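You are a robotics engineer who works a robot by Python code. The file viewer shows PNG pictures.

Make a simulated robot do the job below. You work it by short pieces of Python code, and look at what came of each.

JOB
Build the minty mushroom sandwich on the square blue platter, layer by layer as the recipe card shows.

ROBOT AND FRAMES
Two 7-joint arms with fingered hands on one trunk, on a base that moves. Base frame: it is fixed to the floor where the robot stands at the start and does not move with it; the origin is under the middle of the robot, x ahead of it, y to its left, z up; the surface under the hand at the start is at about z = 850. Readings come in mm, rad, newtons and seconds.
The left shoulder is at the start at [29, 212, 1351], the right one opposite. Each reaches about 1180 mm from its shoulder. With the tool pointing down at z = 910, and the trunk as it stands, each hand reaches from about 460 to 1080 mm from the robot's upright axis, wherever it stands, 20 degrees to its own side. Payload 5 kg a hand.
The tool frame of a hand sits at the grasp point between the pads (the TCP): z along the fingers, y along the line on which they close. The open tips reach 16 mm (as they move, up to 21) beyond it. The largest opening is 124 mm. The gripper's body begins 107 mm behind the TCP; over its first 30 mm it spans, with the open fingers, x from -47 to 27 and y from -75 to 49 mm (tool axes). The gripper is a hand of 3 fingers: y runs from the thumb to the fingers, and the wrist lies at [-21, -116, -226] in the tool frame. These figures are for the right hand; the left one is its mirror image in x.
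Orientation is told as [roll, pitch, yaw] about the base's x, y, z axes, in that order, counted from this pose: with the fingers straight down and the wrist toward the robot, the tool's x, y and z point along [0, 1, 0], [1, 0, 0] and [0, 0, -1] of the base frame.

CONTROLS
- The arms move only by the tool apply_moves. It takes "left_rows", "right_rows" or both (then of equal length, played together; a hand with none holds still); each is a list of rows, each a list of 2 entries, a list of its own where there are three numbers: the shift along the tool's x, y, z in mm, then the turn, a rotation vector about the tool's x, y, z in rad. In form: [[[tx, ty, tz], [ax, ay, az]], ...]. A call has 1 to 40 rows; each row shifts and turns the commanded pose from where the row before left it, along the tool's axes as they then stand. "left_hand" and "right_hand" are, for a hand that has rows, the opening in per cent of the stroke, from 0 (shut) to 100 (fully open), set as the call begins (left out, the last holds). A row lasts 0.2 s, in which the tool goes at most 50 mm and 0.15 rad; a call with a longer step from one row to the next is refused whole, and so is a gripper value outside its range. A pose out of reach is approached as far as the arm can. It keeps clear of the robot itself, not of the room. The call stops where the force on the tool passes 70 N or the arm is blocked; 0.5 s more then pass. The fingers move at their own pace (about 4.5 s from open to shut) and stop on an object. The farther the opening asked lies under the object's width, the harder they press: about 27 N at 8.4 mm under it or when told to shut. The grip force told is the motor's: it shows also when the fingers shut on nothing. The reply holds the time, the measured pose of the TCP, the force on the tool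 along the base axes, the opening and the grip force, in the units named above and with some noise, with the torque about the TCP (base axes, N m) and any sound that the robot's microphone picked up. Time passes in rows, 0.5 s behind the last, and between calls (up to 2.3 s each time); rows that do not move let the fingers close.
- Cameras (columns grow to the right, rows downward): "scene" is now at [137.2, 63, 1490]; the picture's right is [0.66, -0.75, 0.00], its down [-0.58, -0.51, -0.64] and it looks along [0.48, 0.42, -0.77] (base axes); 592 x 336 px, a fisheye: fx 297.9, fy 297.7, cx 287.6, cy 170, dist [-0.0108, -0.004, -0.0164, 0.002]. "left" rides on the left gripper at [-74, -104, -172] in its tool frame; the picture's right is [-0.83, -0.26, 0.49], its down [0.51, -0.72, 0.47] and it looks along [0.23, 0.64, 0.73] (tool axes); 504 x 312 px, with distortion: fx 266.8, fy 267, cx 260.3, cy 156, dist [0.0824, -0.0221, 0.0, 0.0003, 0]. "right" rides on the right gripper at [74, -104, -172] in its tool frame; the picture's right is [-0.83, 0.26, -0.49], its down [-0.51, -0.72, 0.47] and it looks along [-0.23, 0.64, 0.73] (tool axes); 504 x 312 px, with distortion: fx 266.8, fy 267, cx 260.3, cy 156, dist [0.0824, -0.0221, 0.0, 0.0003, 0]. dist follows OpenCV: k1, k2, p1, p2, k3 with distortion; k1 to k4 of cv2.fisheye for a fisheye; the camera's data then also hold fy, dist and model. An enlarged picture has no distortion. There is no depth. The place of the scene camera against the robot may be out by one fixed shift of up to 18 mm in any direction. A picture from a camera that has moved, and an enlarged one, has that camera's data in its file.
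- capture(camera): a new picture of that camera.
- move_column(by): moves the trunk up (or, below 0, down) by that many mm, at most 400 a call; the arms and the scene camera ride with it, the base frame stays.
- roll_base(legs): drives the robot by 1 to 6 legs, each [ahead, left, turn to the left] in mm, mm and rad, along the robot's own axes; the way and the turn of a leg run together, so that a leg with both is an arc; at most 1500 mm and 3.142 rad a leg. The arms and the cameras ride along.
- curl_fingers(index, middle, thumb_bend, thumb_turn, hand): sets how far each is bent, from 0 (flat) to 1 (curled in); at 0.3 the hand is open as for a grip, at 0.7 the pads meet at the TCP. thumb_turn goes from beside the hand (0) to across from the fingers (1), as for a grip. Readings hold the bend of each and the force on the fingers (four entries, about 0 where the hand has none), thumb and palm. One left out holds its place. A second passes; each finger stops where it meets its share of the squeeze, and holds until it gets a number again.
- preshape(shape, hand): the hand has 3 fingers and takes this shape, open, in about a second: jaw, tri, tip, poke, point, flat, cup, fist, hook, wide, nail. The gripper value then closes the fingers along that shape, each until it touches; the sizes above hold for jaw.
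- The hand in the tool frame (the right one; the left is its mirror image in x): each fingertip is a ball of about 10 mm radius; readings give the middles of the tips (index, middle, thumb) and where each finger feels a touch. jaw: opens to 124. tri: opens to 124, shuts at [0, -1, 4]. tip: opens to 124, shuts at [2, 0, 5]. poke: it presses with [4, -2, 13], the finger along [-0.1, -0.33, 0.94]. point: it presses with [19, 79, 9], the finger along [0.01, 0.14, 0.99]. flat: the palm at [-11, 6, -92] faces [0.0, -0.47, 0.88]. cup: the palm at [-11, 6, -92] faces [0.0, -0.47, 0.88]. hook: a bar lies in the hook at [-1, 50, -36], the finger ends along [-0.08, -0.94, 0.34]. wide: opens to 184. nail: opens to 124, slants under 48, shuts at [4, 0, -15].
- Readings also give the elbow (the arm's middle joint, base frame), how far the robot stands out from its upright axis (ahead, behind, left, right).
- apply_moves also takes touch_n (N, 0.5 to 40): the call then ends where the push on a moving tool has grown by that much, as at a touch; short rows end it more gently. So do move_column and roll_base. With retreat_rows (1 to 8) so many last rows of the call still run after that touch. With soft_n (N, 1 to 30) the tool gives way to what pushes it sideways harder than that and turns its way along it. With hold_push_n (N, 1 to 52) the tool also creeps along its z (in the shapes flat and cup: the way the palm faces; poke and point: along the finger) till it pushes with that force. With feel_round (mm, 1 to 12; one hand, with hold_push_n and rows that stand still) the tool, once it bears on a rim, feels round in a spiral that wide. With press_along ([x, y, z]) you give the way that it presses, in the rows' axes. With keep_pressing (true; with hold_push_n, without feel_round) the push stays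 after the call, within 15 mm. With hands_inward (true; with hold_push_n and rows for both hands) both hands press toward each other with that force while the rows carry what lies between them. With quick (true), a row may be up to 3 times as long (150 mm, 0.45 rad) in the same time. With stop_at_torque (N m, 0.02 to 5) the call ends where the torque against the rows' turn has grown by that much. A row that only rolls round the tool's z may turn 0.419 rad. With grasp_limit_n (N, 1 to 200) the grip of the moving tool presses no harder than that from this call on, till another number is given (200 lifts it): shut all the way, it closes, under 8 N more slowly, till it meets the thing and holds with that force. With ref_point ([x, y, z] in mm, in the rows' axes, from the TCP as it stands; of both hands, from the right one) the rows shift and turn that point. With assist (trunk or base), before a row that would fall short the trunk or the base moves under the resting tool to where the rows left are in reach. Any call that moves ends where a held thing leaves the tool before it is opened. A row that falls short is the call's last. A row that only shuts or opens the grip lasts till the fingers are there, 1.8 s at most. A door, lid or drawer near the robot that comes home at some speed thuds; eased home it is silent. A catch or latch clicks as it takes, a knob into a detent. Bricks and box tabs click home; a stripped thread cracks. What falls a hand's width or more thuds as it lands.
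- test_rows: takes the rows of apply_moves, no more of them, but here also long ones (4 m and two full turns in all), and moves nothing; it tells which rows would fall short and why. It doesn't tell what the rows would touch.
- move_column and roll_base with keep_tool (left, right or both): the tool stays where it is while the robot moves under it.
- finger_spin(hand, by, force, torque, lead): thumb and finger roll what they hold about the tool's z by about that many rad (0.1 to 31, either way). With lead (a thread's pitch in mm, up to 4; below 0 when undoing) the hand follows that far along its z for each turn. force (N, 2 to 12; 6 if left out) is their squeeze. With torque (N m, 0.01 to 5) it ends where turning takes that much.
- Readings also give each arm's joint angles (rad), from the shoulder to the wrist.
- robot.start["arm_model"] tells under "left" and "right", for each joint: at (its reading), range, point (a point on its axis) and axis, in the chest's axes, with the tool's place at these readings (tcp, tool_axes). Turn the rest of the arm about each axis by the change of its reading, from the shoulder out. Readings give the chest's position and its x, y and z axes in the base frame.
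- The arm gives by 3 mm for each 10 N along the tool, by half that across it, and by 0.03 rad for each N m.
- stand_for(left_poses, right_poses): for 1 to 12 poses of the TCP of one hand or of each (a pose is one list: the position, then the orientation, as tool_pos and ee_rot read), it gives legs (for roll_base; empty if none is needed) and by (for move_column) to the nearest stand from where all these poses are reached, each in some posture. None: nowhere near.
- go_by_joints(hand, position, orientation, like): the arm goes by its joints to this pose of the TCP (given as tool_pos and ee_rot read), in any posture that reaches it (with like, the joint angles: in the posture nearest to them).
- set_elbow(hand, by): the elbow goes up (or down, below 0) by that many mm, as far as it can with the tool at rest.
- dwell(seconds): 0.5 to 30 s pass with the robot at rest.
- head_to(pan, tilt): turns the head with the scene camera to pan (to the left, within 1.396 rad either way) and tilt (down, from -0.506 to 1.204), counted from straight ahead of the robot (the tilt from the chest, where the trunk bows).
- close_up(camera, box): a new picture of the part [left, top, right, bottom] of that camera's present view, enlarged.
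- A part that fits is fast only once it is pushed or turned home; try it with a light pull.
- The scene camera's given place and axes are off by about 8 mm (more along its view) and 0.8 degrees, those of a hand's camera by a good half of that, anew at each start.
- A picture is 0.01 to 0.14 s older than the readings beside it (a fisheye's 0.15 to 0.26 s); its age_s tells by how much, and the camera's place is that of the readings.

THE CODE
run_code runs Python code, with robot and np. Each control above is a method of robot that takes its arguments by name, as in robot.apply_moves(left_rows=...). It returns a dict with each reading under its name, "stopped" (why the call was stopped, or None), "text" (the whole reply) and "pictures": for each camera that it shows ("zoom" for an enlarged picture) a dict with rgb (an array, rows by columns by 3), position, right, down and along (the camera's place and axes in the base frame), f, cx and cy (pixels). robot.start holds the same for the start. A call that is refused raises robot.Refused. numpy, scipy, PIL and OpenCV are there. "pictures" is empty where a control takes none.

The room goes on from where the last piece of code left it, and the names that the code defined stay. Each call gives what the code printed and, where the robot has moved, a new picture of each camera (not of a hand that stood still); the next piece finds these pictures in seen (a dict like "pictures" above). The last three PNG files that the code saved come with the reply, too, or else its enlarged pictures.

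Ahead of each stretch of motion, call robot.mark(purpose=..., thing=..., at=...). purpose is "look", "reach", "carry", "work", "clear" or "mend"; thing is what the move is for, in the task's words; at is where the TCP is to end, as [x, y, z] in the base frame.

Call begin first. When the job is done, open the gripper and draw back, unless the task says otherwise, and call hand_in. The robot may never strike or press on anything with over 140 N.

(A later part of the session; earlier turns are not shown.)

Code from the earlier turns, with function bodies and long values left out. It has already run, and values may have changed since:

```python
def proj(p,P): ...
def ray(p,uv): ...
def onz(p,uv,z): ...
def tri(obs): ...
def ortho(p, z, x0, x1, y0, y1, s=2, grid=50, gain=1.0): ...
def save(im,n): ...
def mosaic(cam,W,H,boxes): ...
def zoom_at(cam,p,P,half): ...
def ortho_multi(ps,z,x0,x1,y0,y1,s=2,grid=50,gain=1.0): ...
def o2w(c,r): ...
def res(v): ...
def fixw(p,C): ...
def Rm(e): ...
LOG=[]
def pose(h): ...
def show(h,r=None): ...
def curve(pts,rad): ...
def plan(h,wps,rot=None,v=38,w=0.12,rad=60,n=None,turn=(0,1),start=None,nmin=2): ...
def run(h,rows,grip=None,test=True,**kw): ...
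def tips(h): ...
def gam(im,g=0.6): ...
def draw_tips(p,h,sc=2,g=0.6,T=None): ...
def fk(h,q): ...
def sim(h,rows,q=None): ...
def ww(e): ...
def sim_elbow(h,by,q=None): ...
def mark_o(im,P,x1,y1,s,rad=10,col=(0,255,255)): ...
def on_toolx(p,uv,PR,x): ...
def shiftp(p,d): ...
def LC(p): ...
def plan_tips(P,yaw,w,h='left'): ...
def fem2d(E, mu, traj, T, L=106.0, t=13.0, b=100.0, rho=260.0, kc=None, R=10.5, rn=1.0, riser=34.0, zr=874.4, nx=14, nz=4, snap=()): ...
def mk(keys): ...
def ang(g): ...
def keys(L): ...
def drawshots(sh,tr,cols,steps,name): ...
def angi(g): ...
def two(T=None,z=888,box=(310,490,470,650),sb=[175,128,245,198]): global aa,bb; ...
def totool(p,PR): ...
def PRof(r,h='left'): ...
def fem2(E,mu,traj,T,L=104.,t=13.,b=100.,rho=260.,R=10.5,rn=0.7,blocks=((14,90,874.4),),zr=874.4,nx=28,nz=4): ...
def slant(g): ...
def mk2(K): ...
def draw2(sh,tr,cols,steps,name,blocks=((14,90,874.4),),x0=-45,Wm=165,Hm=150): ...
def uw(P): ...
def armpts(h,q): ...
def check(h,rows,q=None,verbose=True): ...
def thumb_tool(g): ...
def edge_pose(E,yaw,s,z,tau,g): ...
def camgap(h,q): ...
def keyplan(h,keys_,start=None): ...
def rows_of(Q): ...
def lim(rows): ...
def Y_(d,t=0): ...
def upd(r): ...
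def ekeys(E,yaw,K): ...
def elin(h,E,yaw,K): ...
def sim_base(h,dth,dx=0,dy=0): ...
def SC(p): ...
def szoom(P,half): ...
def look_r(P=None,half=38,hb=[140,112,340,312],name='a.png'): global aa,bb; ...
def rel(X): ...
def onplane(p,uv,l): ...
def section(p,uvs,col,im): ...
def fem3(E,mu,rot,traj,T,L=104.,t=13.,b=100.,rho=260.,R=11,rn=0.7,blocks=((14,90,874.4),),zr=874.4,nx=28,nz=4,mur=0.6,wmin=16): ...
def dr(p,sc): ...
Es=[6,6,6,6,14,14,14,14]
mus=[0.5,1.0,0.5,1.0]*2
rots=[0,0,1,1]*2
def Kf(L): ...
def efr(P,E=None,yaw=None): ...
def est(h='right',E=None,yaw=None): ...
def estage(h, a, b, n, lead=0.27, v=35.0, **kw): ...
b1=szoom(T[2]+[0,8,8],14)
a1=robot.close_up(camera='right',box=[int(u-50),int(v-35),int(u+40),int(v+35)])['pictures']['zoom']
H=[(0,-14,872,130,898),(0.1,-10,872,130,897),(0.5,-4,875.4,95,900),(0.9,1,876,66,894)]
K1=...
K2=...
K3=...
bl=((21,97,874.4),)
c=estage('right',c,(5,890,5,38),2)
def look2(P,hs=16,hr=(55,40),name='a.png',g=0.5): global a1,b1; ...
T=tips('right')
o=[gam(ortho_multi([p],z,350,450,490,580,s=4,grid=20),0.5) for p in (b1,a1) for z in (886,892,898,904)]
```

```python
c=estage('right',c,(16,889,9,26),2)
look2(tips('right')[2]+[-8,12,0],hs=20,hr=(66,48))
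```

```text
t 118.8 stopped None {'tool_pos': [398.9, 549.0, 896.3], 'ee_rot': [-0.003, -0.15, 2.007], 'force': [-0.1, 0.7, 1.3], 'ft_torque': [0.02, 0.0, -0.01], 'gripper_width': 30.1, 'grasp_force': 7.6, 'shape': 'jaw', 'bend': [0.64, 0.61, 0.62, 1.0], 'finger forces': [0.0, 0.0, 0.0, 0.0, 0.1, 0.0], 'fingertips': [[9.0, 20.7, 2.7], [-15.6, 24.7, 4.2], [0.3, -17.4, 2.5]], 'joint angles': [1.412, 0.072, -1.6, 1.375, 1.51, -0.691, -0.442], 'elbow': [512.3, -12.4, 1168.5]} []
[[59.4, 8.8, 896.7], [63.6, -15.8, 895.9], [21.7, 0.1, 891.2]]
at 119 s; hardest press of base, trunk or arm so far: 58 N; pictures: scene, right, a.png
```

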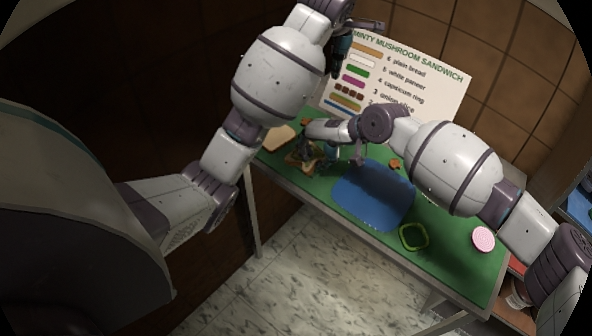

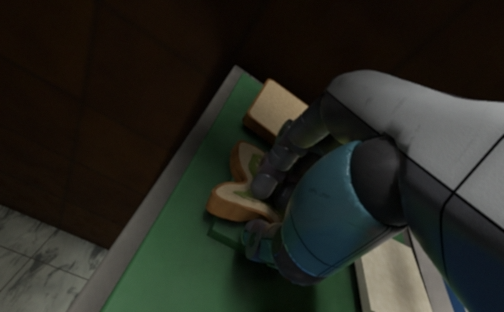

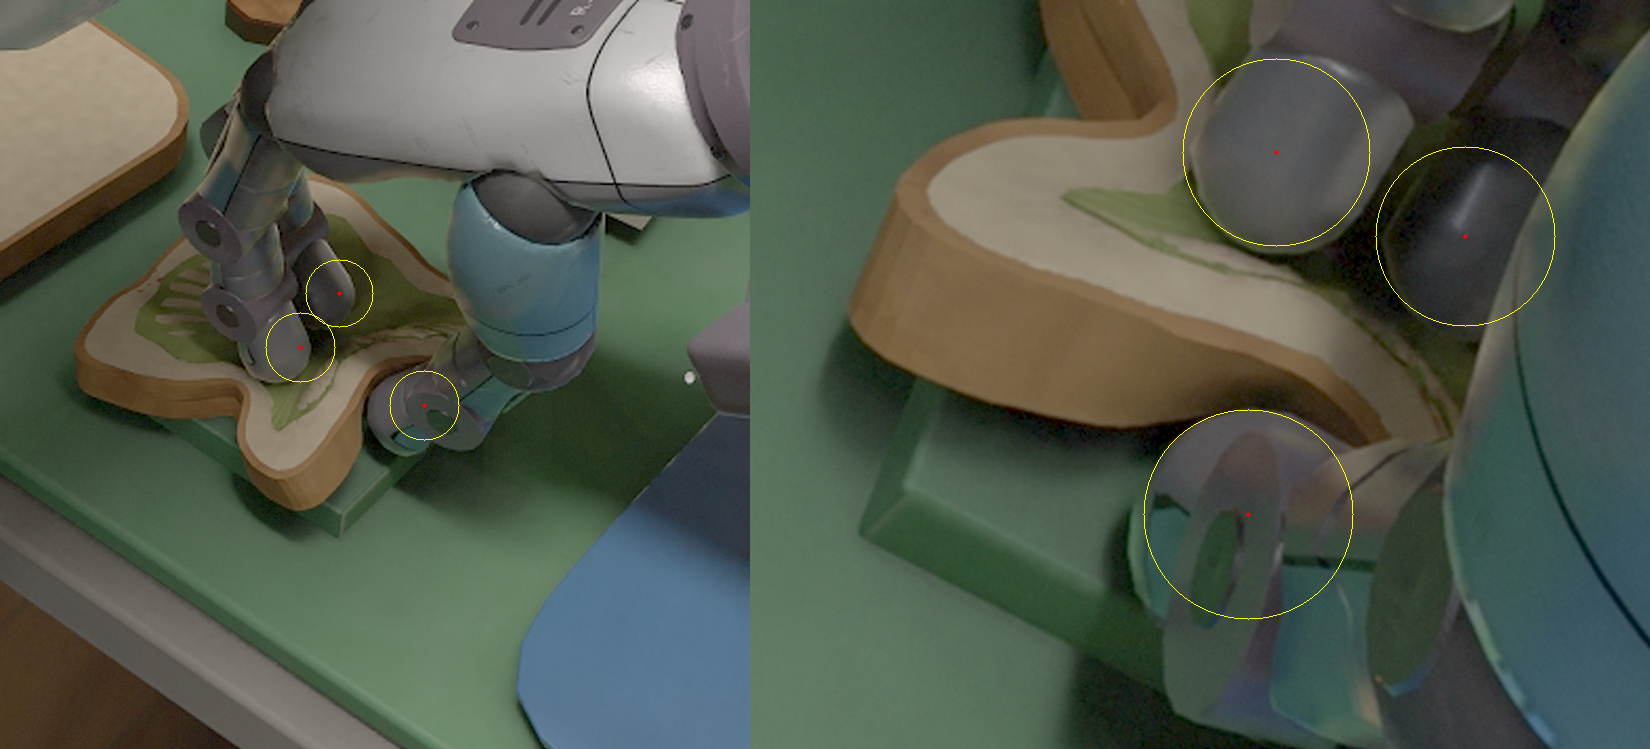

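```python
c=estage('right',c,(16,886.5,5.5,26),1)
c=estage('right',c,(25,886.5,8,12.6),2)
look2(tips('right')[2]+[-8,12,0],hs=20,hr=(66,48))
```

```text
t 119.5 stopped None {'tool_pos': [398.2, 549.8, 893.3], 'ee_rot': [0.0, -0.097, 2.006], 'force': [-1.3, 0.0, 3.6], 'ft_torque': [0.06, 0.0, 0.03], 'gripper_width': 26.0, 'grasp_force': 2.5, 'shape': 'jaw', 'bend': [0.65, 0.63, 0.63, 1.0], 'finger forces': [0.0, 0.0, 0.0, 0.0, 0.1, 0.1], 'fingertips': [[9.0, 20.2, 4.1], [-16.2, 21.9, 4.2], [1.5, -16.7, 2.0]], 'joint angles': [1.442, 0.047, -1.63, 1.354, 1.506, -0.717, -0.407], 'elbow': [517.9, -0.6, 1184.8]} []
[[60.1, 9.1, 891.2], [61.7, -16.1, 891.2], [23.1, 1.6, 889.7]]
t 120.5 stopped None {'tool_pos': [398.1, 550.9, 893.0], 'ee_rot': [-0.004, -0.142, 2.005], 'force': [0.0, 0.3, 2.3], 'ft_torque': [0.04, 0.01, -0.01], 'gripper_width': 21.5, 'grasp_force': 8.2, 'shape': 'jaw', 'bend': [0.67, 0.65, 0.65, 1.0], 'finger forces': [0.0, 0.0, 0.1, 0.0, 0.0, 0.0], 'fingertips': [[9.4, 17.7, 4.2], [-16.2, 19.1, 3.3], [1.5, -12.5, 1.6]], 'joint angles': [1.421, 0.063, -1.614, 1.367, 1.513, -0.688, -0.435], 'elbow': [514.8, -7.7, 1175.7]} []
[[58.7, 9.1, 891.3], [59.9, -16.5, 892.5], [28.4, 1.2, 889.6]]
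at 121 s; hardest press of base, trunk or arm so far: 58 N; pictures: scene, right, a.png
```

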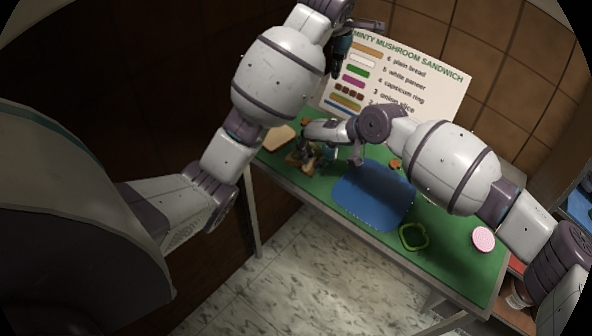

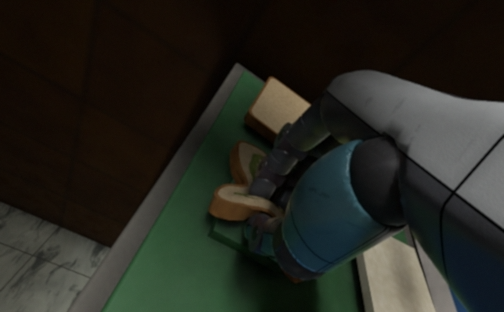

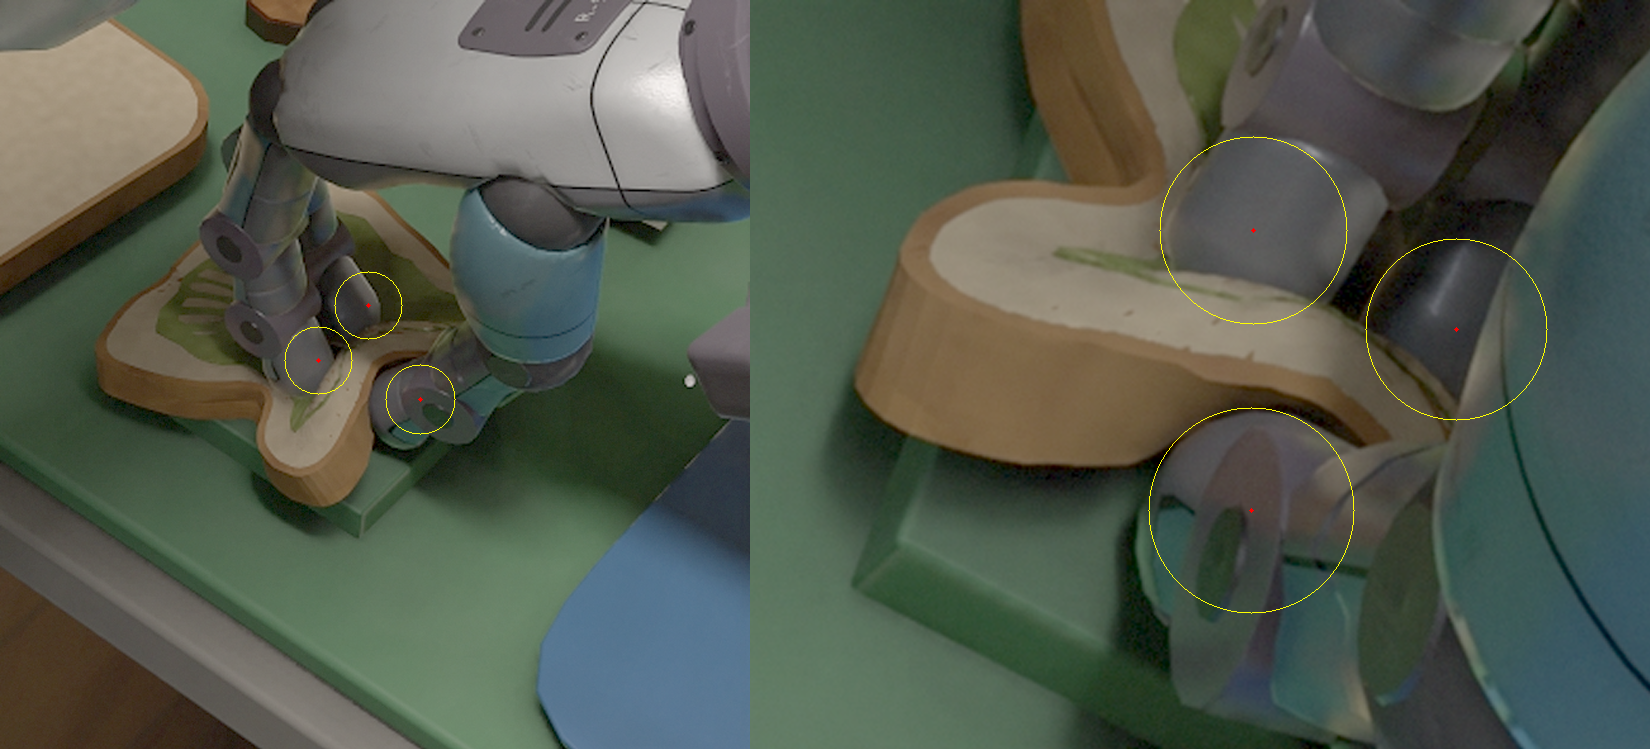

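```python
robot.mark(purpose='carry',thing='bread with mint',at=[514,393,894])
p,R=pose('right')
rows=keyplan('right',[(4,p+[0,0,48],Y_(114,28))]);print(lim(rows))
r=run('right',rows);print(efr(tips('right')).tolist())
look_r(pose('right')[0]+[-8,15,-15],half=32,hb=[150,130,350,290])
```

```text
(np.float64(15.1), np.float64(0.109))
t 121.8 stopped None {'tool_pos': [397.7, 551.2, 942.3], 'ee_rot': [-0.001, -0.48, 1.992], 'force': [-0.6, -1.1, 0.4], 'ft_torque': [-0.02, 0.03, -0.01], 'gripper_width': 13.9, 'grasp_force': 5.7, 'shape': 'jaw', 'bend': [0.68, 0.66, 0.66, 1.0], 'finger forces': [0.0, 0.0, 0.1, 0.0, 0.1, 0.0], 'fingertips': [[8.7, 14.8, 3.8], [-15.8, 16.4, 4.0], [0.3, -10.5, 2.1]], 'joint angles': [1.276, 0.176, -1.442, 1.466, 1.689, -0.527, -0.716], 'elbow': [510.3, -71.1, 1118.8]} []
[[56.0, 8.4, 945.8], [57.2, -16.1, 946.3], [32.7, 0.4, 935.6]]
at 122 s; hardest press of base, trunk or arm so far: 58 N; pictures: scene, right, a.png
```

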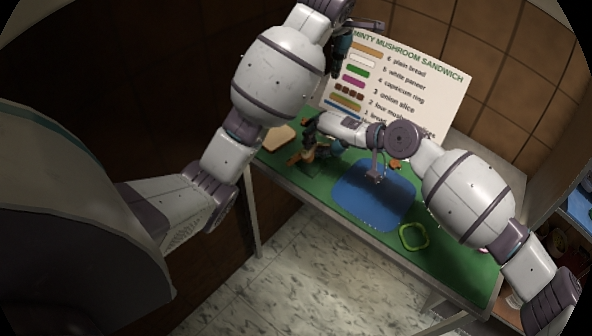

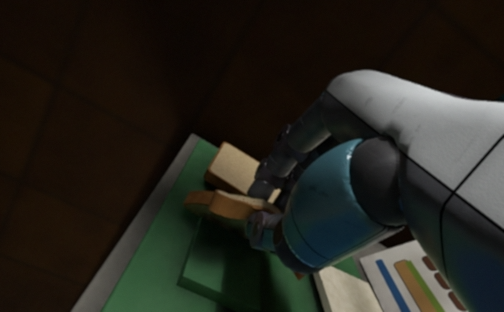

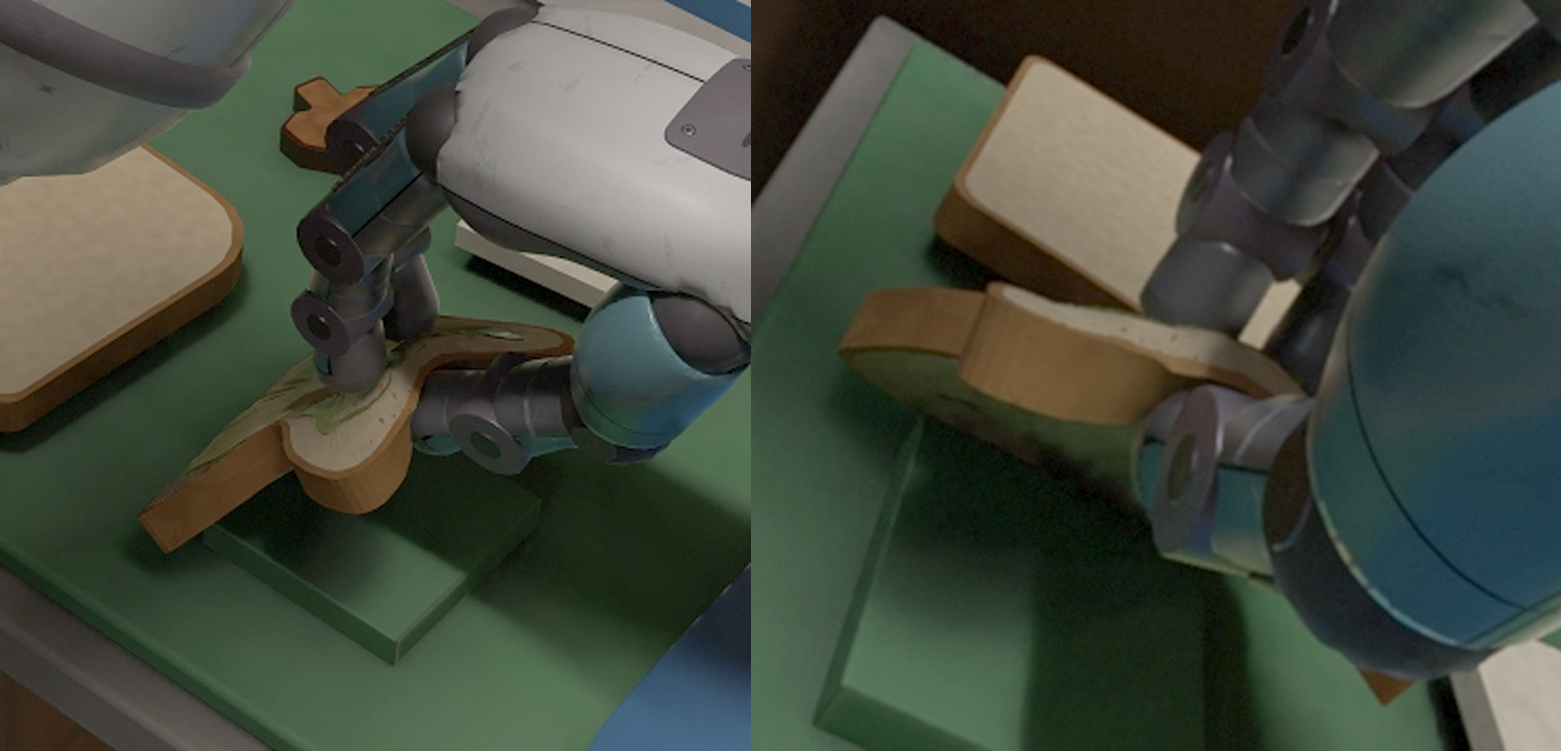

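```python
rows=keyplan('right',[(3,[435,507,953],Y_(114,32)),(7,[495,428,946],Y_(113.5,32)),(11,[515.3,382,891],Y_(113,28))]);print(lim(rows))
check('right',rows)
r=run('right',rows);print(tips('right').round(1))
look_r(np.array([507,408,875.]),half=50,hb=[130,110,370,300])
o=[gam(ortho_multi([p],z,380,640,280,540,s=2.5,grid=20),0.5) for p in (bb,seen['right'] if False else r['pictures']['right'] if 'right' in r['pictures'] else aa) for z in (876,)]
save(np.hstack(o),'o.png')
```

```text
(np.float64(27.8), np.float64(0.035))
right 11 rows; max w elbow/fore/mid/wrist [-277. -154.  -13.  129.] end w [-403. -305. -181.  -58.] min y [-226.  -95.   52.  199.] min z [1084. 1055. 1045. 1036.] max u [434. 510. 568. 646.] 
   end q [ 1.12  0.48 -1.26  1.53  1.92 -0.69 -1.1 ] max|q6| 0.69 elbow [ 499. -226. 1084.]
t 123.2 stopped stopped in row 5 (right hand): the held thing left the tool; the commanded pose is now the measured one {'tool_pos': [460.1, 475.2, 949.8], 'ee_rot': [0.003, -0.565, 1.988], 'force': [0.6, 0.0, -0.2], 'ft_torque': [0.0, 0.01, -0.04], 'gripper_width': 11.4, 'grasp_force': 0.0, 'shape': 'jaw', 'bend': [0.65, 0.66, 0.66, 1.0], 'finger forces': [0.0, 0.0, 0.0, 0.0, 0.0, 0.0], 'fingertips': [[7.7, 16.3, 5.3], [-15.7, 15.3, 4.7], [0.0, -16.8, 2.5]], 'joint angles': [1.176, 0.332, -1.286, 1.527, 1.861, -0.616, -0.962], 'elbow': [503.9, -153.7, 1089.6]} []
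[[446.3 487.2 954.1]
 [468.2 495.7 954. ]
 [465.3 463.4 938.7]]
at 123 s; hardest press of base, trunk or arm so far: 58 N; pictures: scene, right, a.png, o.png
```

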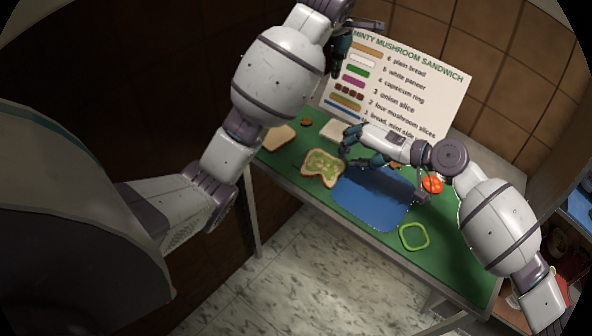

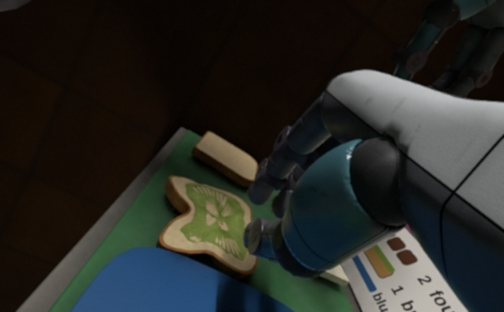

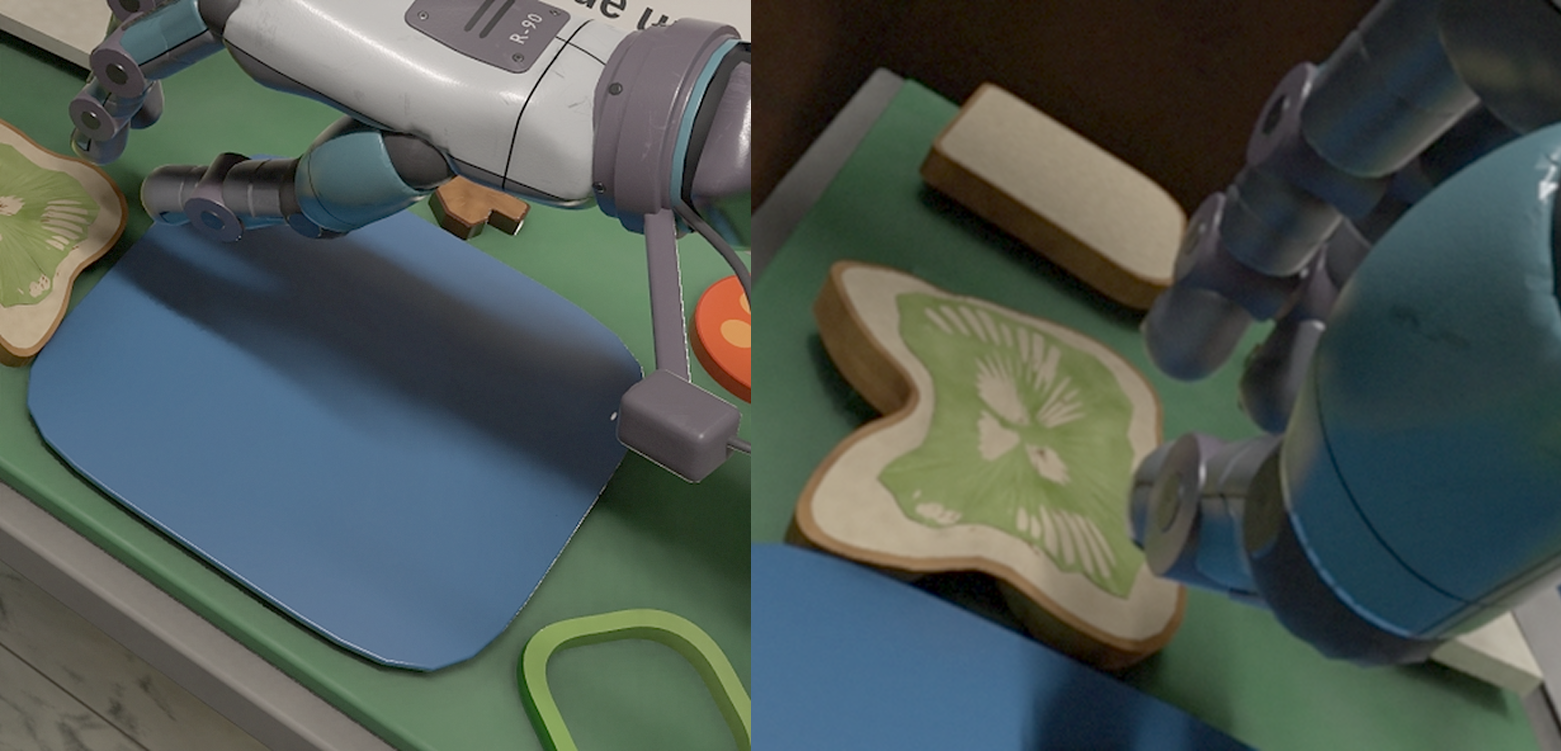

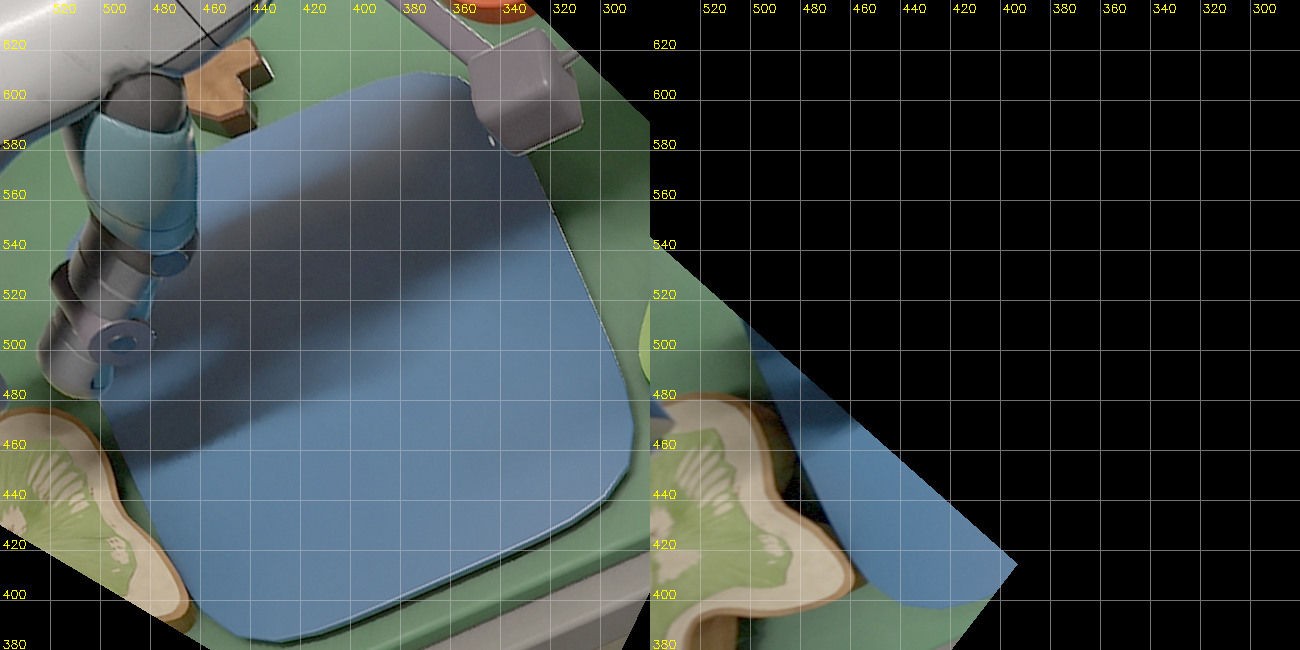

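```python
look_r(np.array([420,520,880.]),half=34,hb=[150,150,290,300])
o=[gam(ortho_multi([p],z,340,500,440,620,s=2.5,grid=20),0.5) for p in (bb,aa) for z in (875,881,887)]
save(np.vstack([np.hstack(o[:3]),np.hstack(o[3:])]),'o.png')
print(LOG[-1]['text'])
```

```text
t: 123.2
left_tool_pos: [510.7, 652.3, 1109.4]
left_ee_rot: [0.0, -0.142, 0.86]
left_force: [-0.4, 0.3, 0.5]
left_ft_torque: [0.02, 0.04, 0.0]
left_gripper_width: 62.4
left_grasp_force: 0.0
left_shape: jaw
left_bend: [0.5, 0.5, 0.5, 1.0]
left_finger forces: [0.0, 0.0, 0.0, 0.0, 0.0, 0.0]
left_fingertips: [[-7.3, 40.9, 4.9], [15.8, 40.7, 5.1], [0.3, -41.9, 4.4]]
left_joint angles: [0.763, 0.422, 0.016, 1.957, 0.096, -1.768, 0.428]
left_elbow: [100.6, 486.4, 995.3]
right_tool_pos: [460.1, 475.2, 949.8]
right_ee_rot: [0.003, -0.565, 1.988]
right_force: [0.6, 0.0, -0.2]
right_ft_torque: [0.0, 0.01, -0.04]
right_gripper_width: 11.4
right_grasp_force: 0.0
right_shape: jaw
right_bend: [0.65, 0.66, 0.66, 1.0]
right_finger forces: [0.0, 0.0, 0.0, 0.0, 0.0, 0.0]
right_fingertips: [[7.7, 16.3, 5.3], [-15.7, 15.3, 4.7], [0.0, -16.8, 2.5]]
right_joint angles: [1.176, 0.332, -1.286, 1.527, 1.861, -0.616, -0.962]
right_elbow: [503.9, -153.7, 1089.6]
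right joints allow a turn about the tool's z of: [0.175, -2.443]
trunk travel left (down, up): [-535.0, 28.0]
robot x, y, heading: [-2.0, -3.2, 0.392]
stands out: [789.0, 260.0, 487.0, 423.0]
chest position: [7.9, 1.4, 1357.3]
chest axes: [[0.8988, 0.3737, -0.229], [-0.3837, 0.9234, 0.0008], [0.2118, 0.0872, 0.9734]]
head pan, tilt: [0.726, 0.88]
hardest press of base, trunk or arm so far: 58 N
stops so far: 1
stopped in row 5 (right hand): the held thing left the tool; the commanded pose is now the measured one
at 123 s; hardest press of base, trunk or arm so far: 58 N; pictures: a.png, o.png
```

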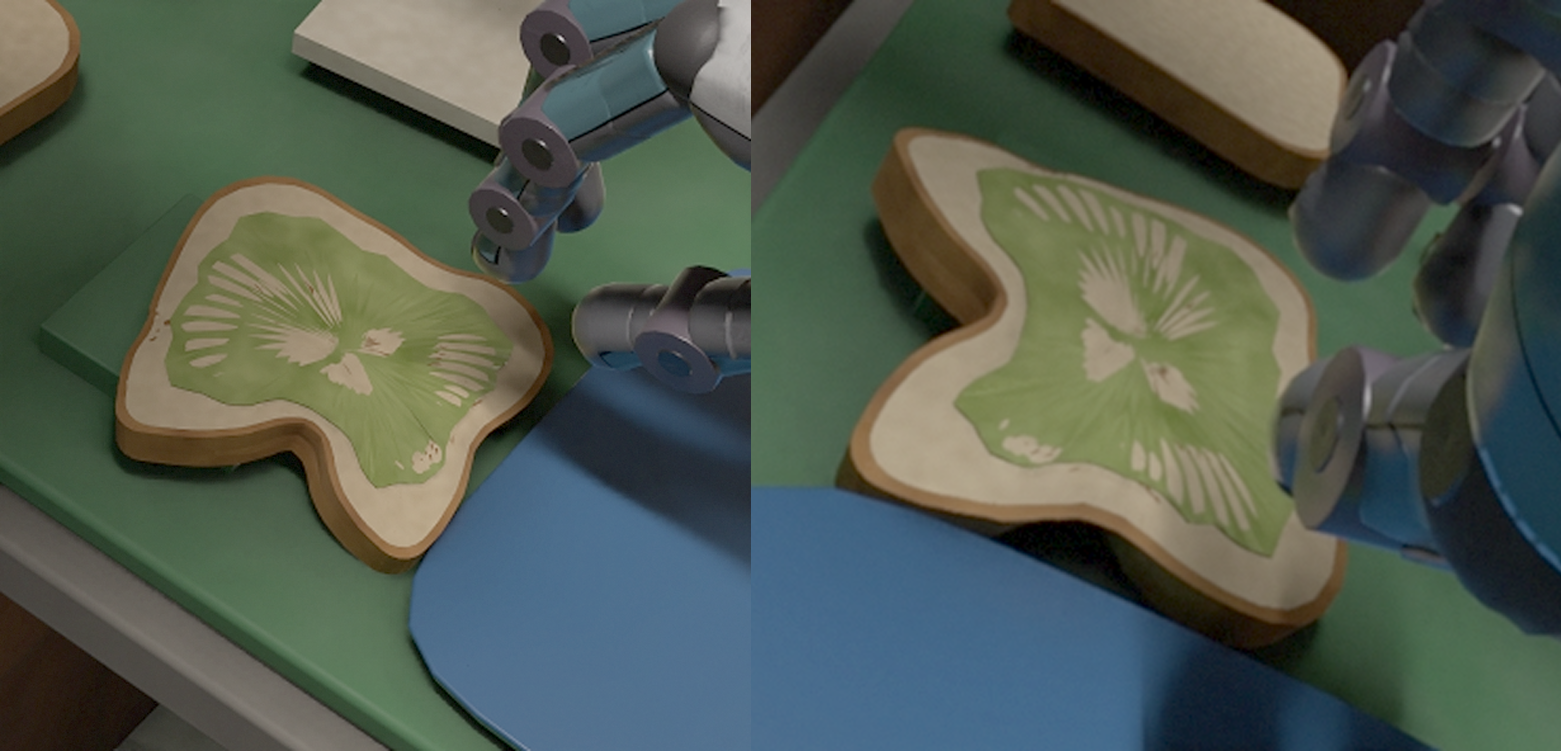

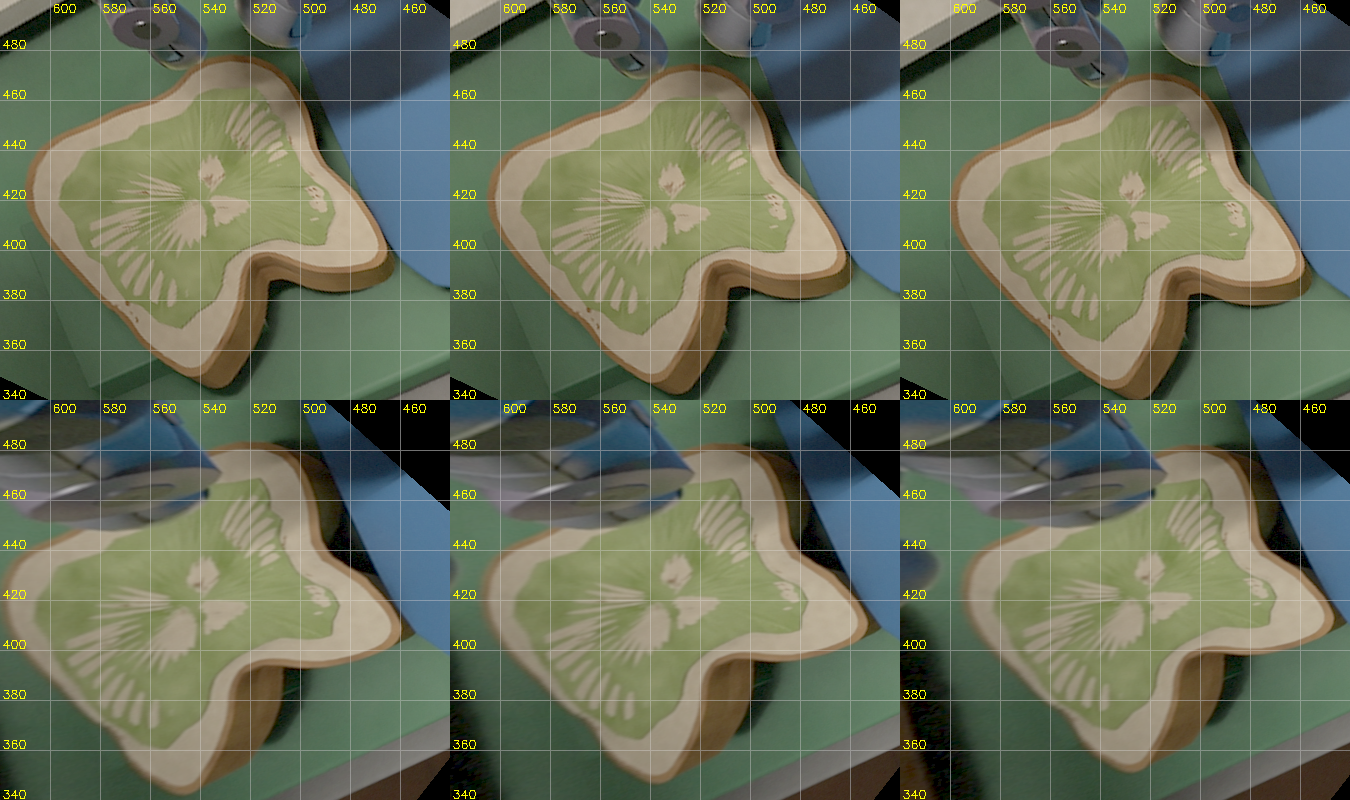

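```python
EM=np.array([425.7,511.9]);YM=121
robot.mark(purpose='mend',thing='bread with mint',at=[float(x) for x in edge_pose(EM,YM,-13,876,14.5,53)[0]])
K=[(4,-37.5,915,11,50),(7,-37.5,890.5,2.8,53),(8,-34,890,2.8,53),(11,-15,887,5,53),(14,-13,876,14,53)]
rows=keyplan('right',ekeys(EM,YM,K));print(lim(rows))
r=run('right',rows,grip=53/1.24);print(efr(tips('right')).tolist())
c=K[-1][1:]
look2(tips('right')[2]+[-8,14,6],hs=26,hr=(75,52))
```

```text
(np.float64(16.4), np.float64(0.119))
t 126.5 stopped None {'tool_pos': [413.2, 531.3, 888.4], 'ee_rot': [0.001, -0.242, 2.113], 'force': [-0.2, -0.8, 1.2], 'ft_torque': [0.02, -0.01, -0.03], 'gripper_width': 53.8, 'grasp_force': 0.0, 'shape': 'jaw', 'bend': [0.52, 0.53, 0.52, 1.0], 'finger forces': [0.0, 0.0, 0.1, 0.0, 0.1, 0.1], 'fingertips': [[7.8, 37.0, 4.0], [-16.9, 36.6, 5.5], [0.3, -37.0, 3.1]], 'joint angles': [1.328, 0.117, -1.499, 1.339, 1.688, -0.738, -0.773], 'elbow': [508.5, -40.6, 1135.6]} []
[[59.9, 8.6, 893.4], [59.9, -16.1, 891.8], [-12.1, 1.0, 876.5]]
at 127 s; hardest press of base, trunk or arm so far: 58 N; pictures: scene, right, a.png
```

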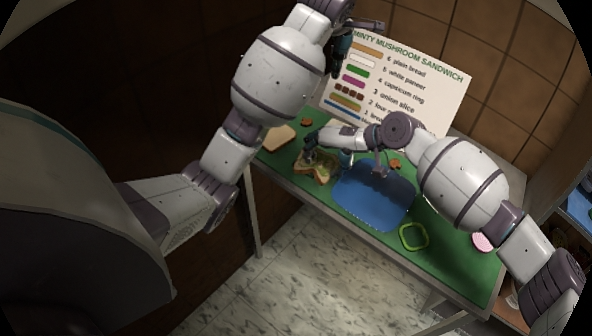

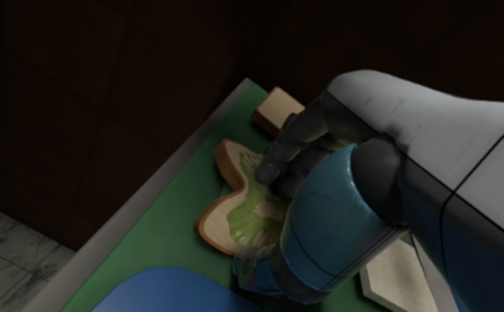

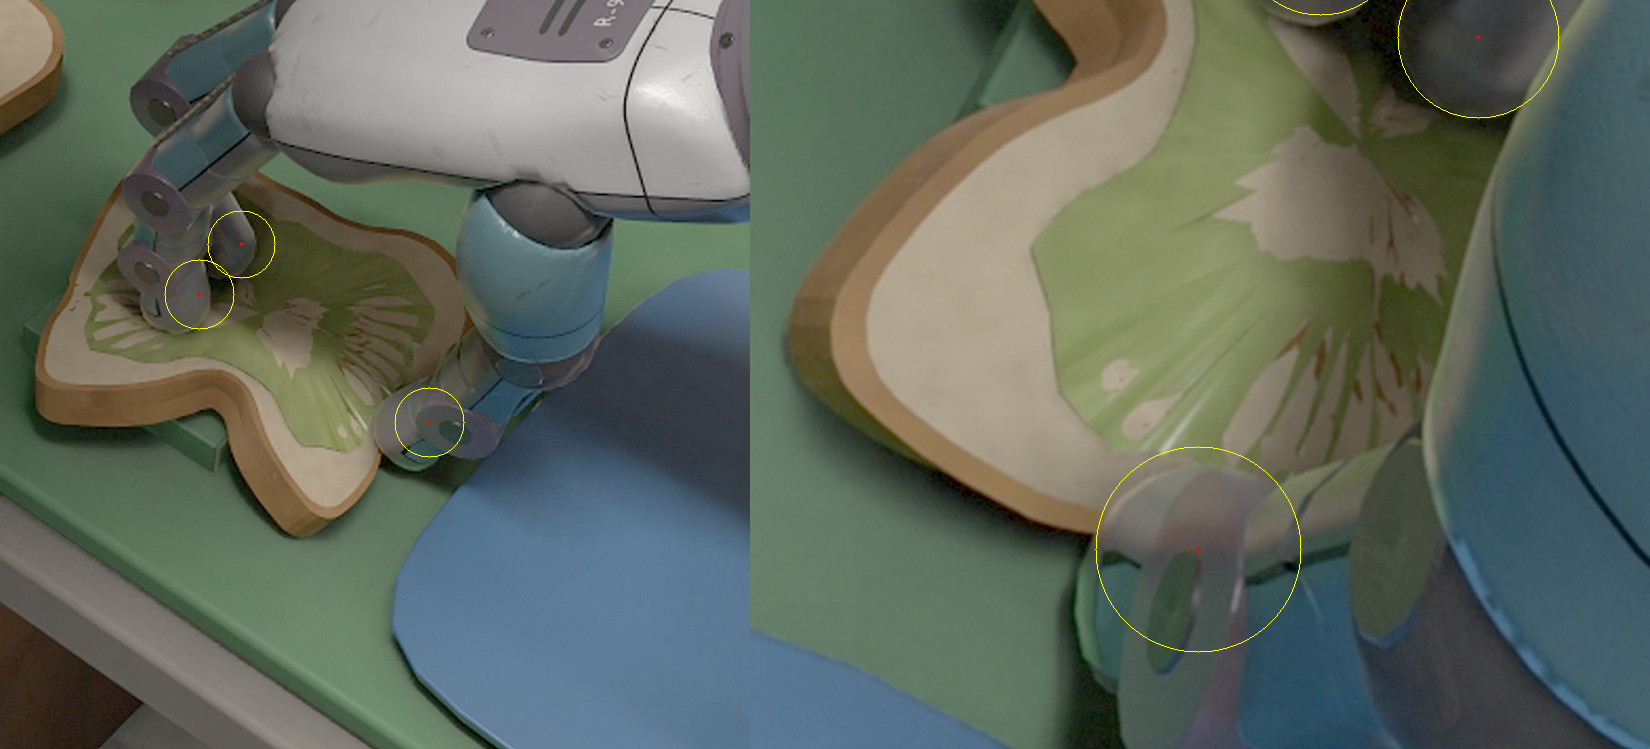

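```python
c=estage('right',c,(-17,876.5,10.6,72),3)
look2(tips('right')[2]+[-8,14,6],hs=26,hr=(75,52))
o=[gam(ortho_multi([p],z,360,480,460,580,s=3,grid=20),0.5) for p in (b1,a1) for z in (876,882,888,894)]
save(np.vstack([np.hstack(o[:4]),np.hstack(o[4:])]),'o.png')
```

```text
t 127.6 stopped None {'tool_pos': [411.1, 537.1, 888.5], 'ee_rot': [0.0, -0.185, 2.114], 'force': [-0.4, 1.6, 0.5], 'ft_torque': [0.03, 0.05, 0.02], 'gripper_width': 74.3, 'grasp_force': 0.2, 'shape': 'jaw', 'bend': [0.46, 0.47, 0.45, 0.99], 'finger forces': [0.0, 0.1, 0.0, 0.1, 0.0, 0.1], 'fingertips': [[7.9, 46.1, 5.3], [-15.2, 46.3, 5.3], [-0.5, -48.1, 4.2]], 'joint angles': [1.36, 0.087, -1.531, 1.326, 1.648, -0.759, -0.709], 'elbow': [510.4, -24.1, 1149.9]} []
[[75.4, 7.5, 891.8], [75.6, -15.6, 891.8], [-17.4, -1.1, 875.5]]
at 128 s; hardest press of base, trunk or arm so far: 58 N; pictures: scene, right, a.png, o.png
```

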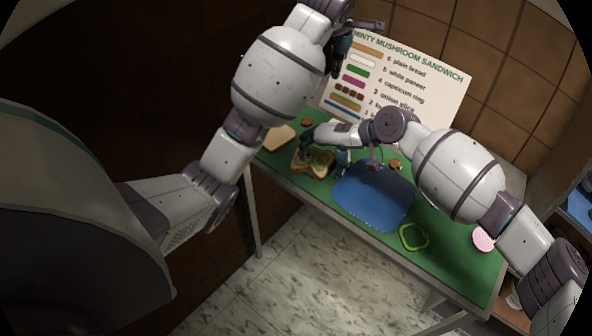

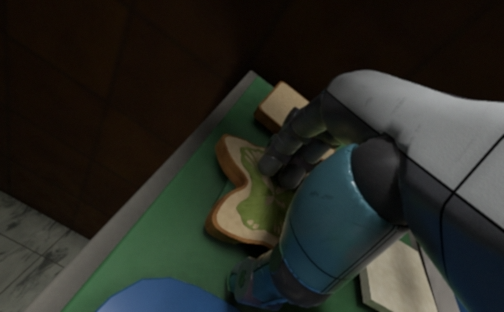

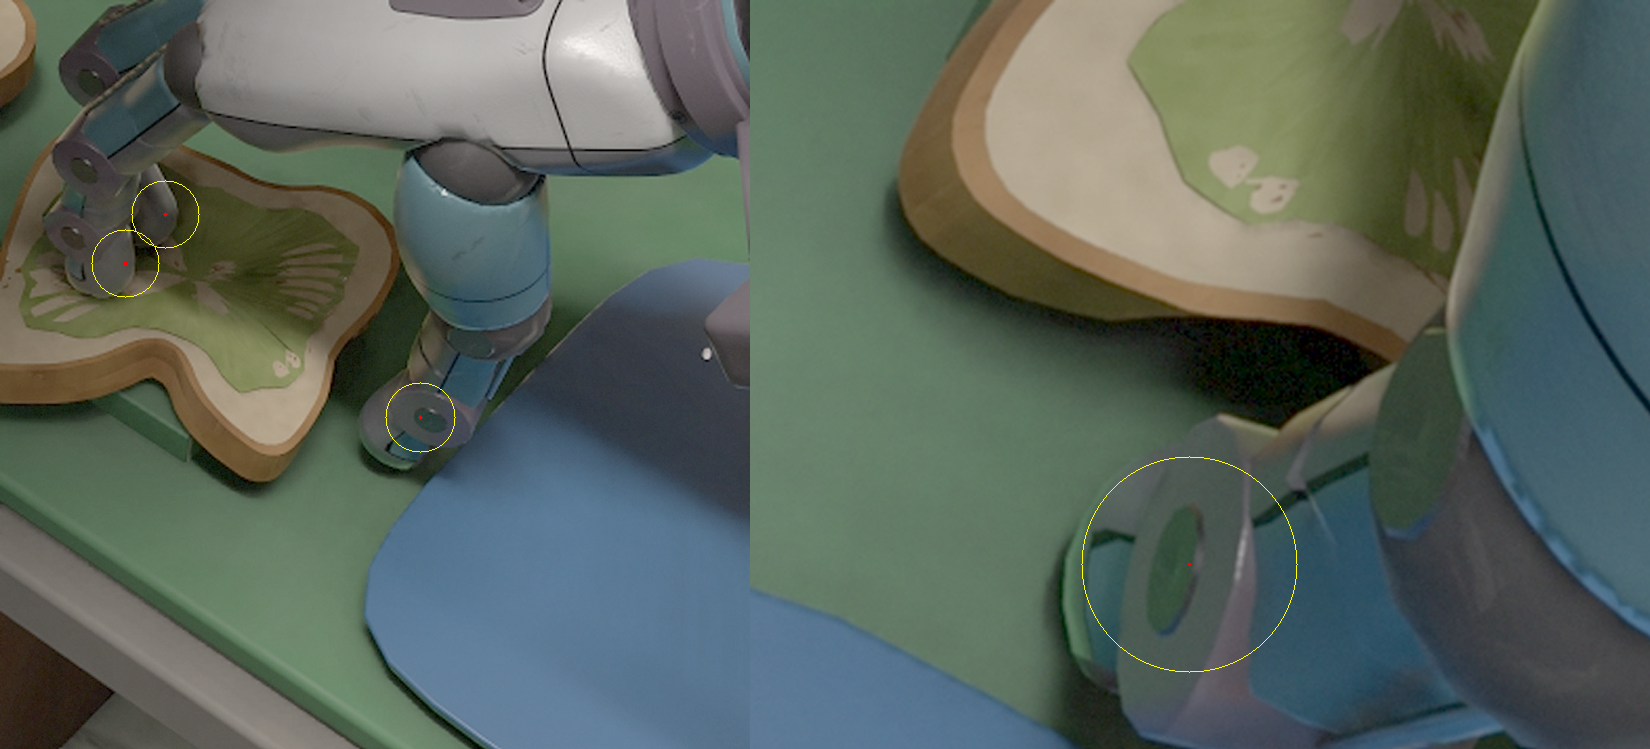

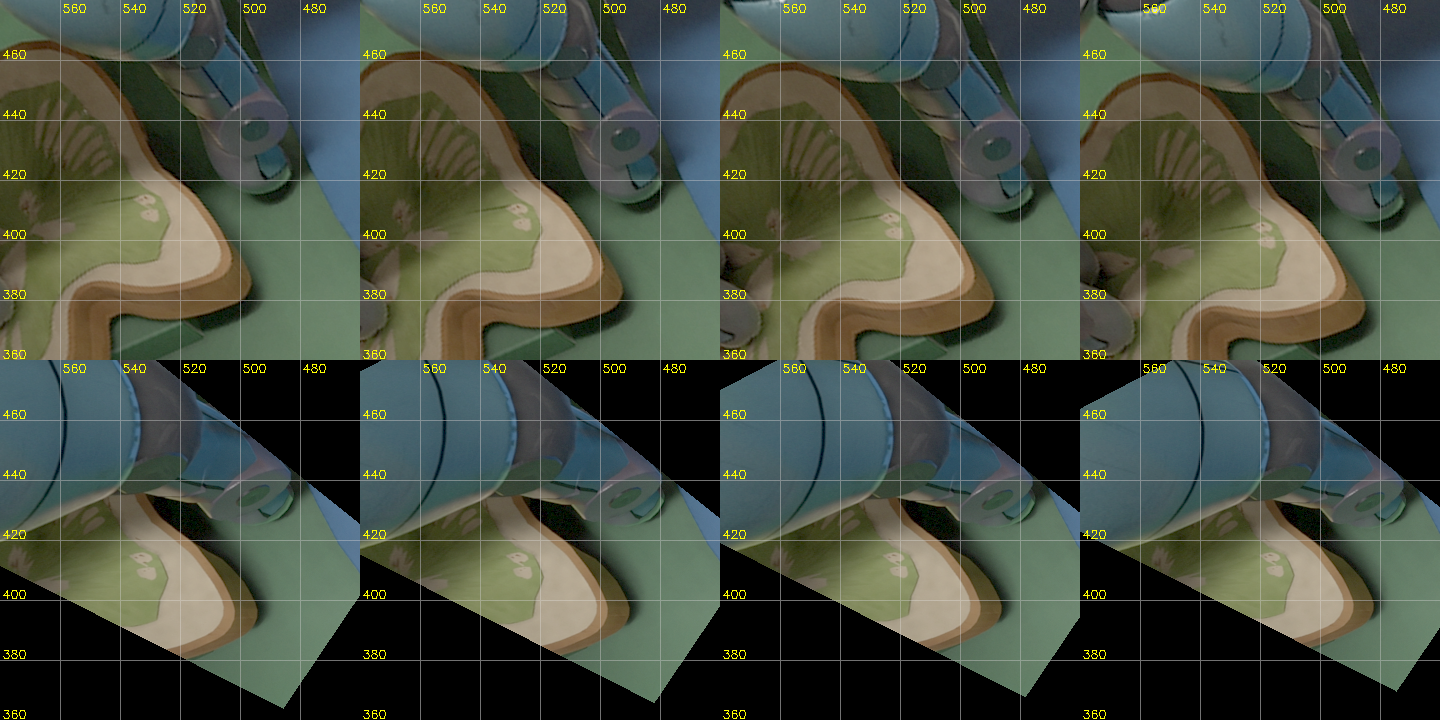

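```python
robot.mark(purpose='reach',thing='bread with mint',at=[float(x) for x in edge_pose(EM,YM,45,887,9,5)[0]])
c=estage('right',c,(4,876.3,14.3,52),3)
look2(tips('right')[2]+[-8,14,6],hs=24,hr=(75,52),name='b.png')
c=estage('right',c,(7.5,890,3.5,47),3)
look2(tips('right')[2]+[-8,14,0],hs=24,hr=(75,52))
```

```text
t 128.8 stopped None {'tool_pos': [404.7, 544.8, 889.9], 'ee_rot': [0.004, -0.249, 2.114], 'force': [-1.0, 0.4, 0.0], 'ft_torque': [0.03, -0.01, 0.0], 'gripper_width': 51.0, 'grasp_force': 6.6, 'shape': 'jaw', 'bend': [0.54, 0.53, 0.54, 1.0], 'finger forces': [0.0, 0.0, 0.0, 0.1, 0.0, 0.0], 'fingertips': [[8.2, 33.9, 4.7], [-15.7, 35.5, 5.2], [0.3, -32.9, 2.9]], 'joint angles': [1.321, 0.086, -1.494, 1.316, 1.679, -0.738, -0.768], 'elbow': [504.6, -24.1, 1132.0]} []
[[73.0, 9.3, 893.7], [74.8, -14.5, 893.5], [7.8, 1.3, 879.0]]
t 130.1 stopped None {'tool_pos': [402.9, 549.8, 895.5], 'ee_rot': [-0.001, -0.06, 2.113], 'force': [-0.1, -0.6, 1.4], 'ft_torque': [0.04, -0.03, 0.0], 'gripper_width': 47.2, 'grasp_force': 0.0, 'shape': 'jaw', 'bend': [0.55, 0.55, 0.55, 1.0], 'finger forces': [0.0, 0.0, 0.1, 0.1, 0.0, 0.1], 'fingertips': [[9.0, 33.5, 4.3], [-16.0, 33.2, 5.1], [0.1, -34.7, 4.1]], 'joint angles': [1.436, 0.019, -1.595, 1.295, 1.593, -0.817, -0.581], 'elbow': [509.8, 11.3, 1182.9]} []
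[[77.9, 9.1, 893.2], [77.7, -15.9, 892.4], [9.8, 0.1, 889.3]]
at 130 s; hardest press of base, trunk or arm so far: 58 N; pictures: scene, right, b.png, a.png
```

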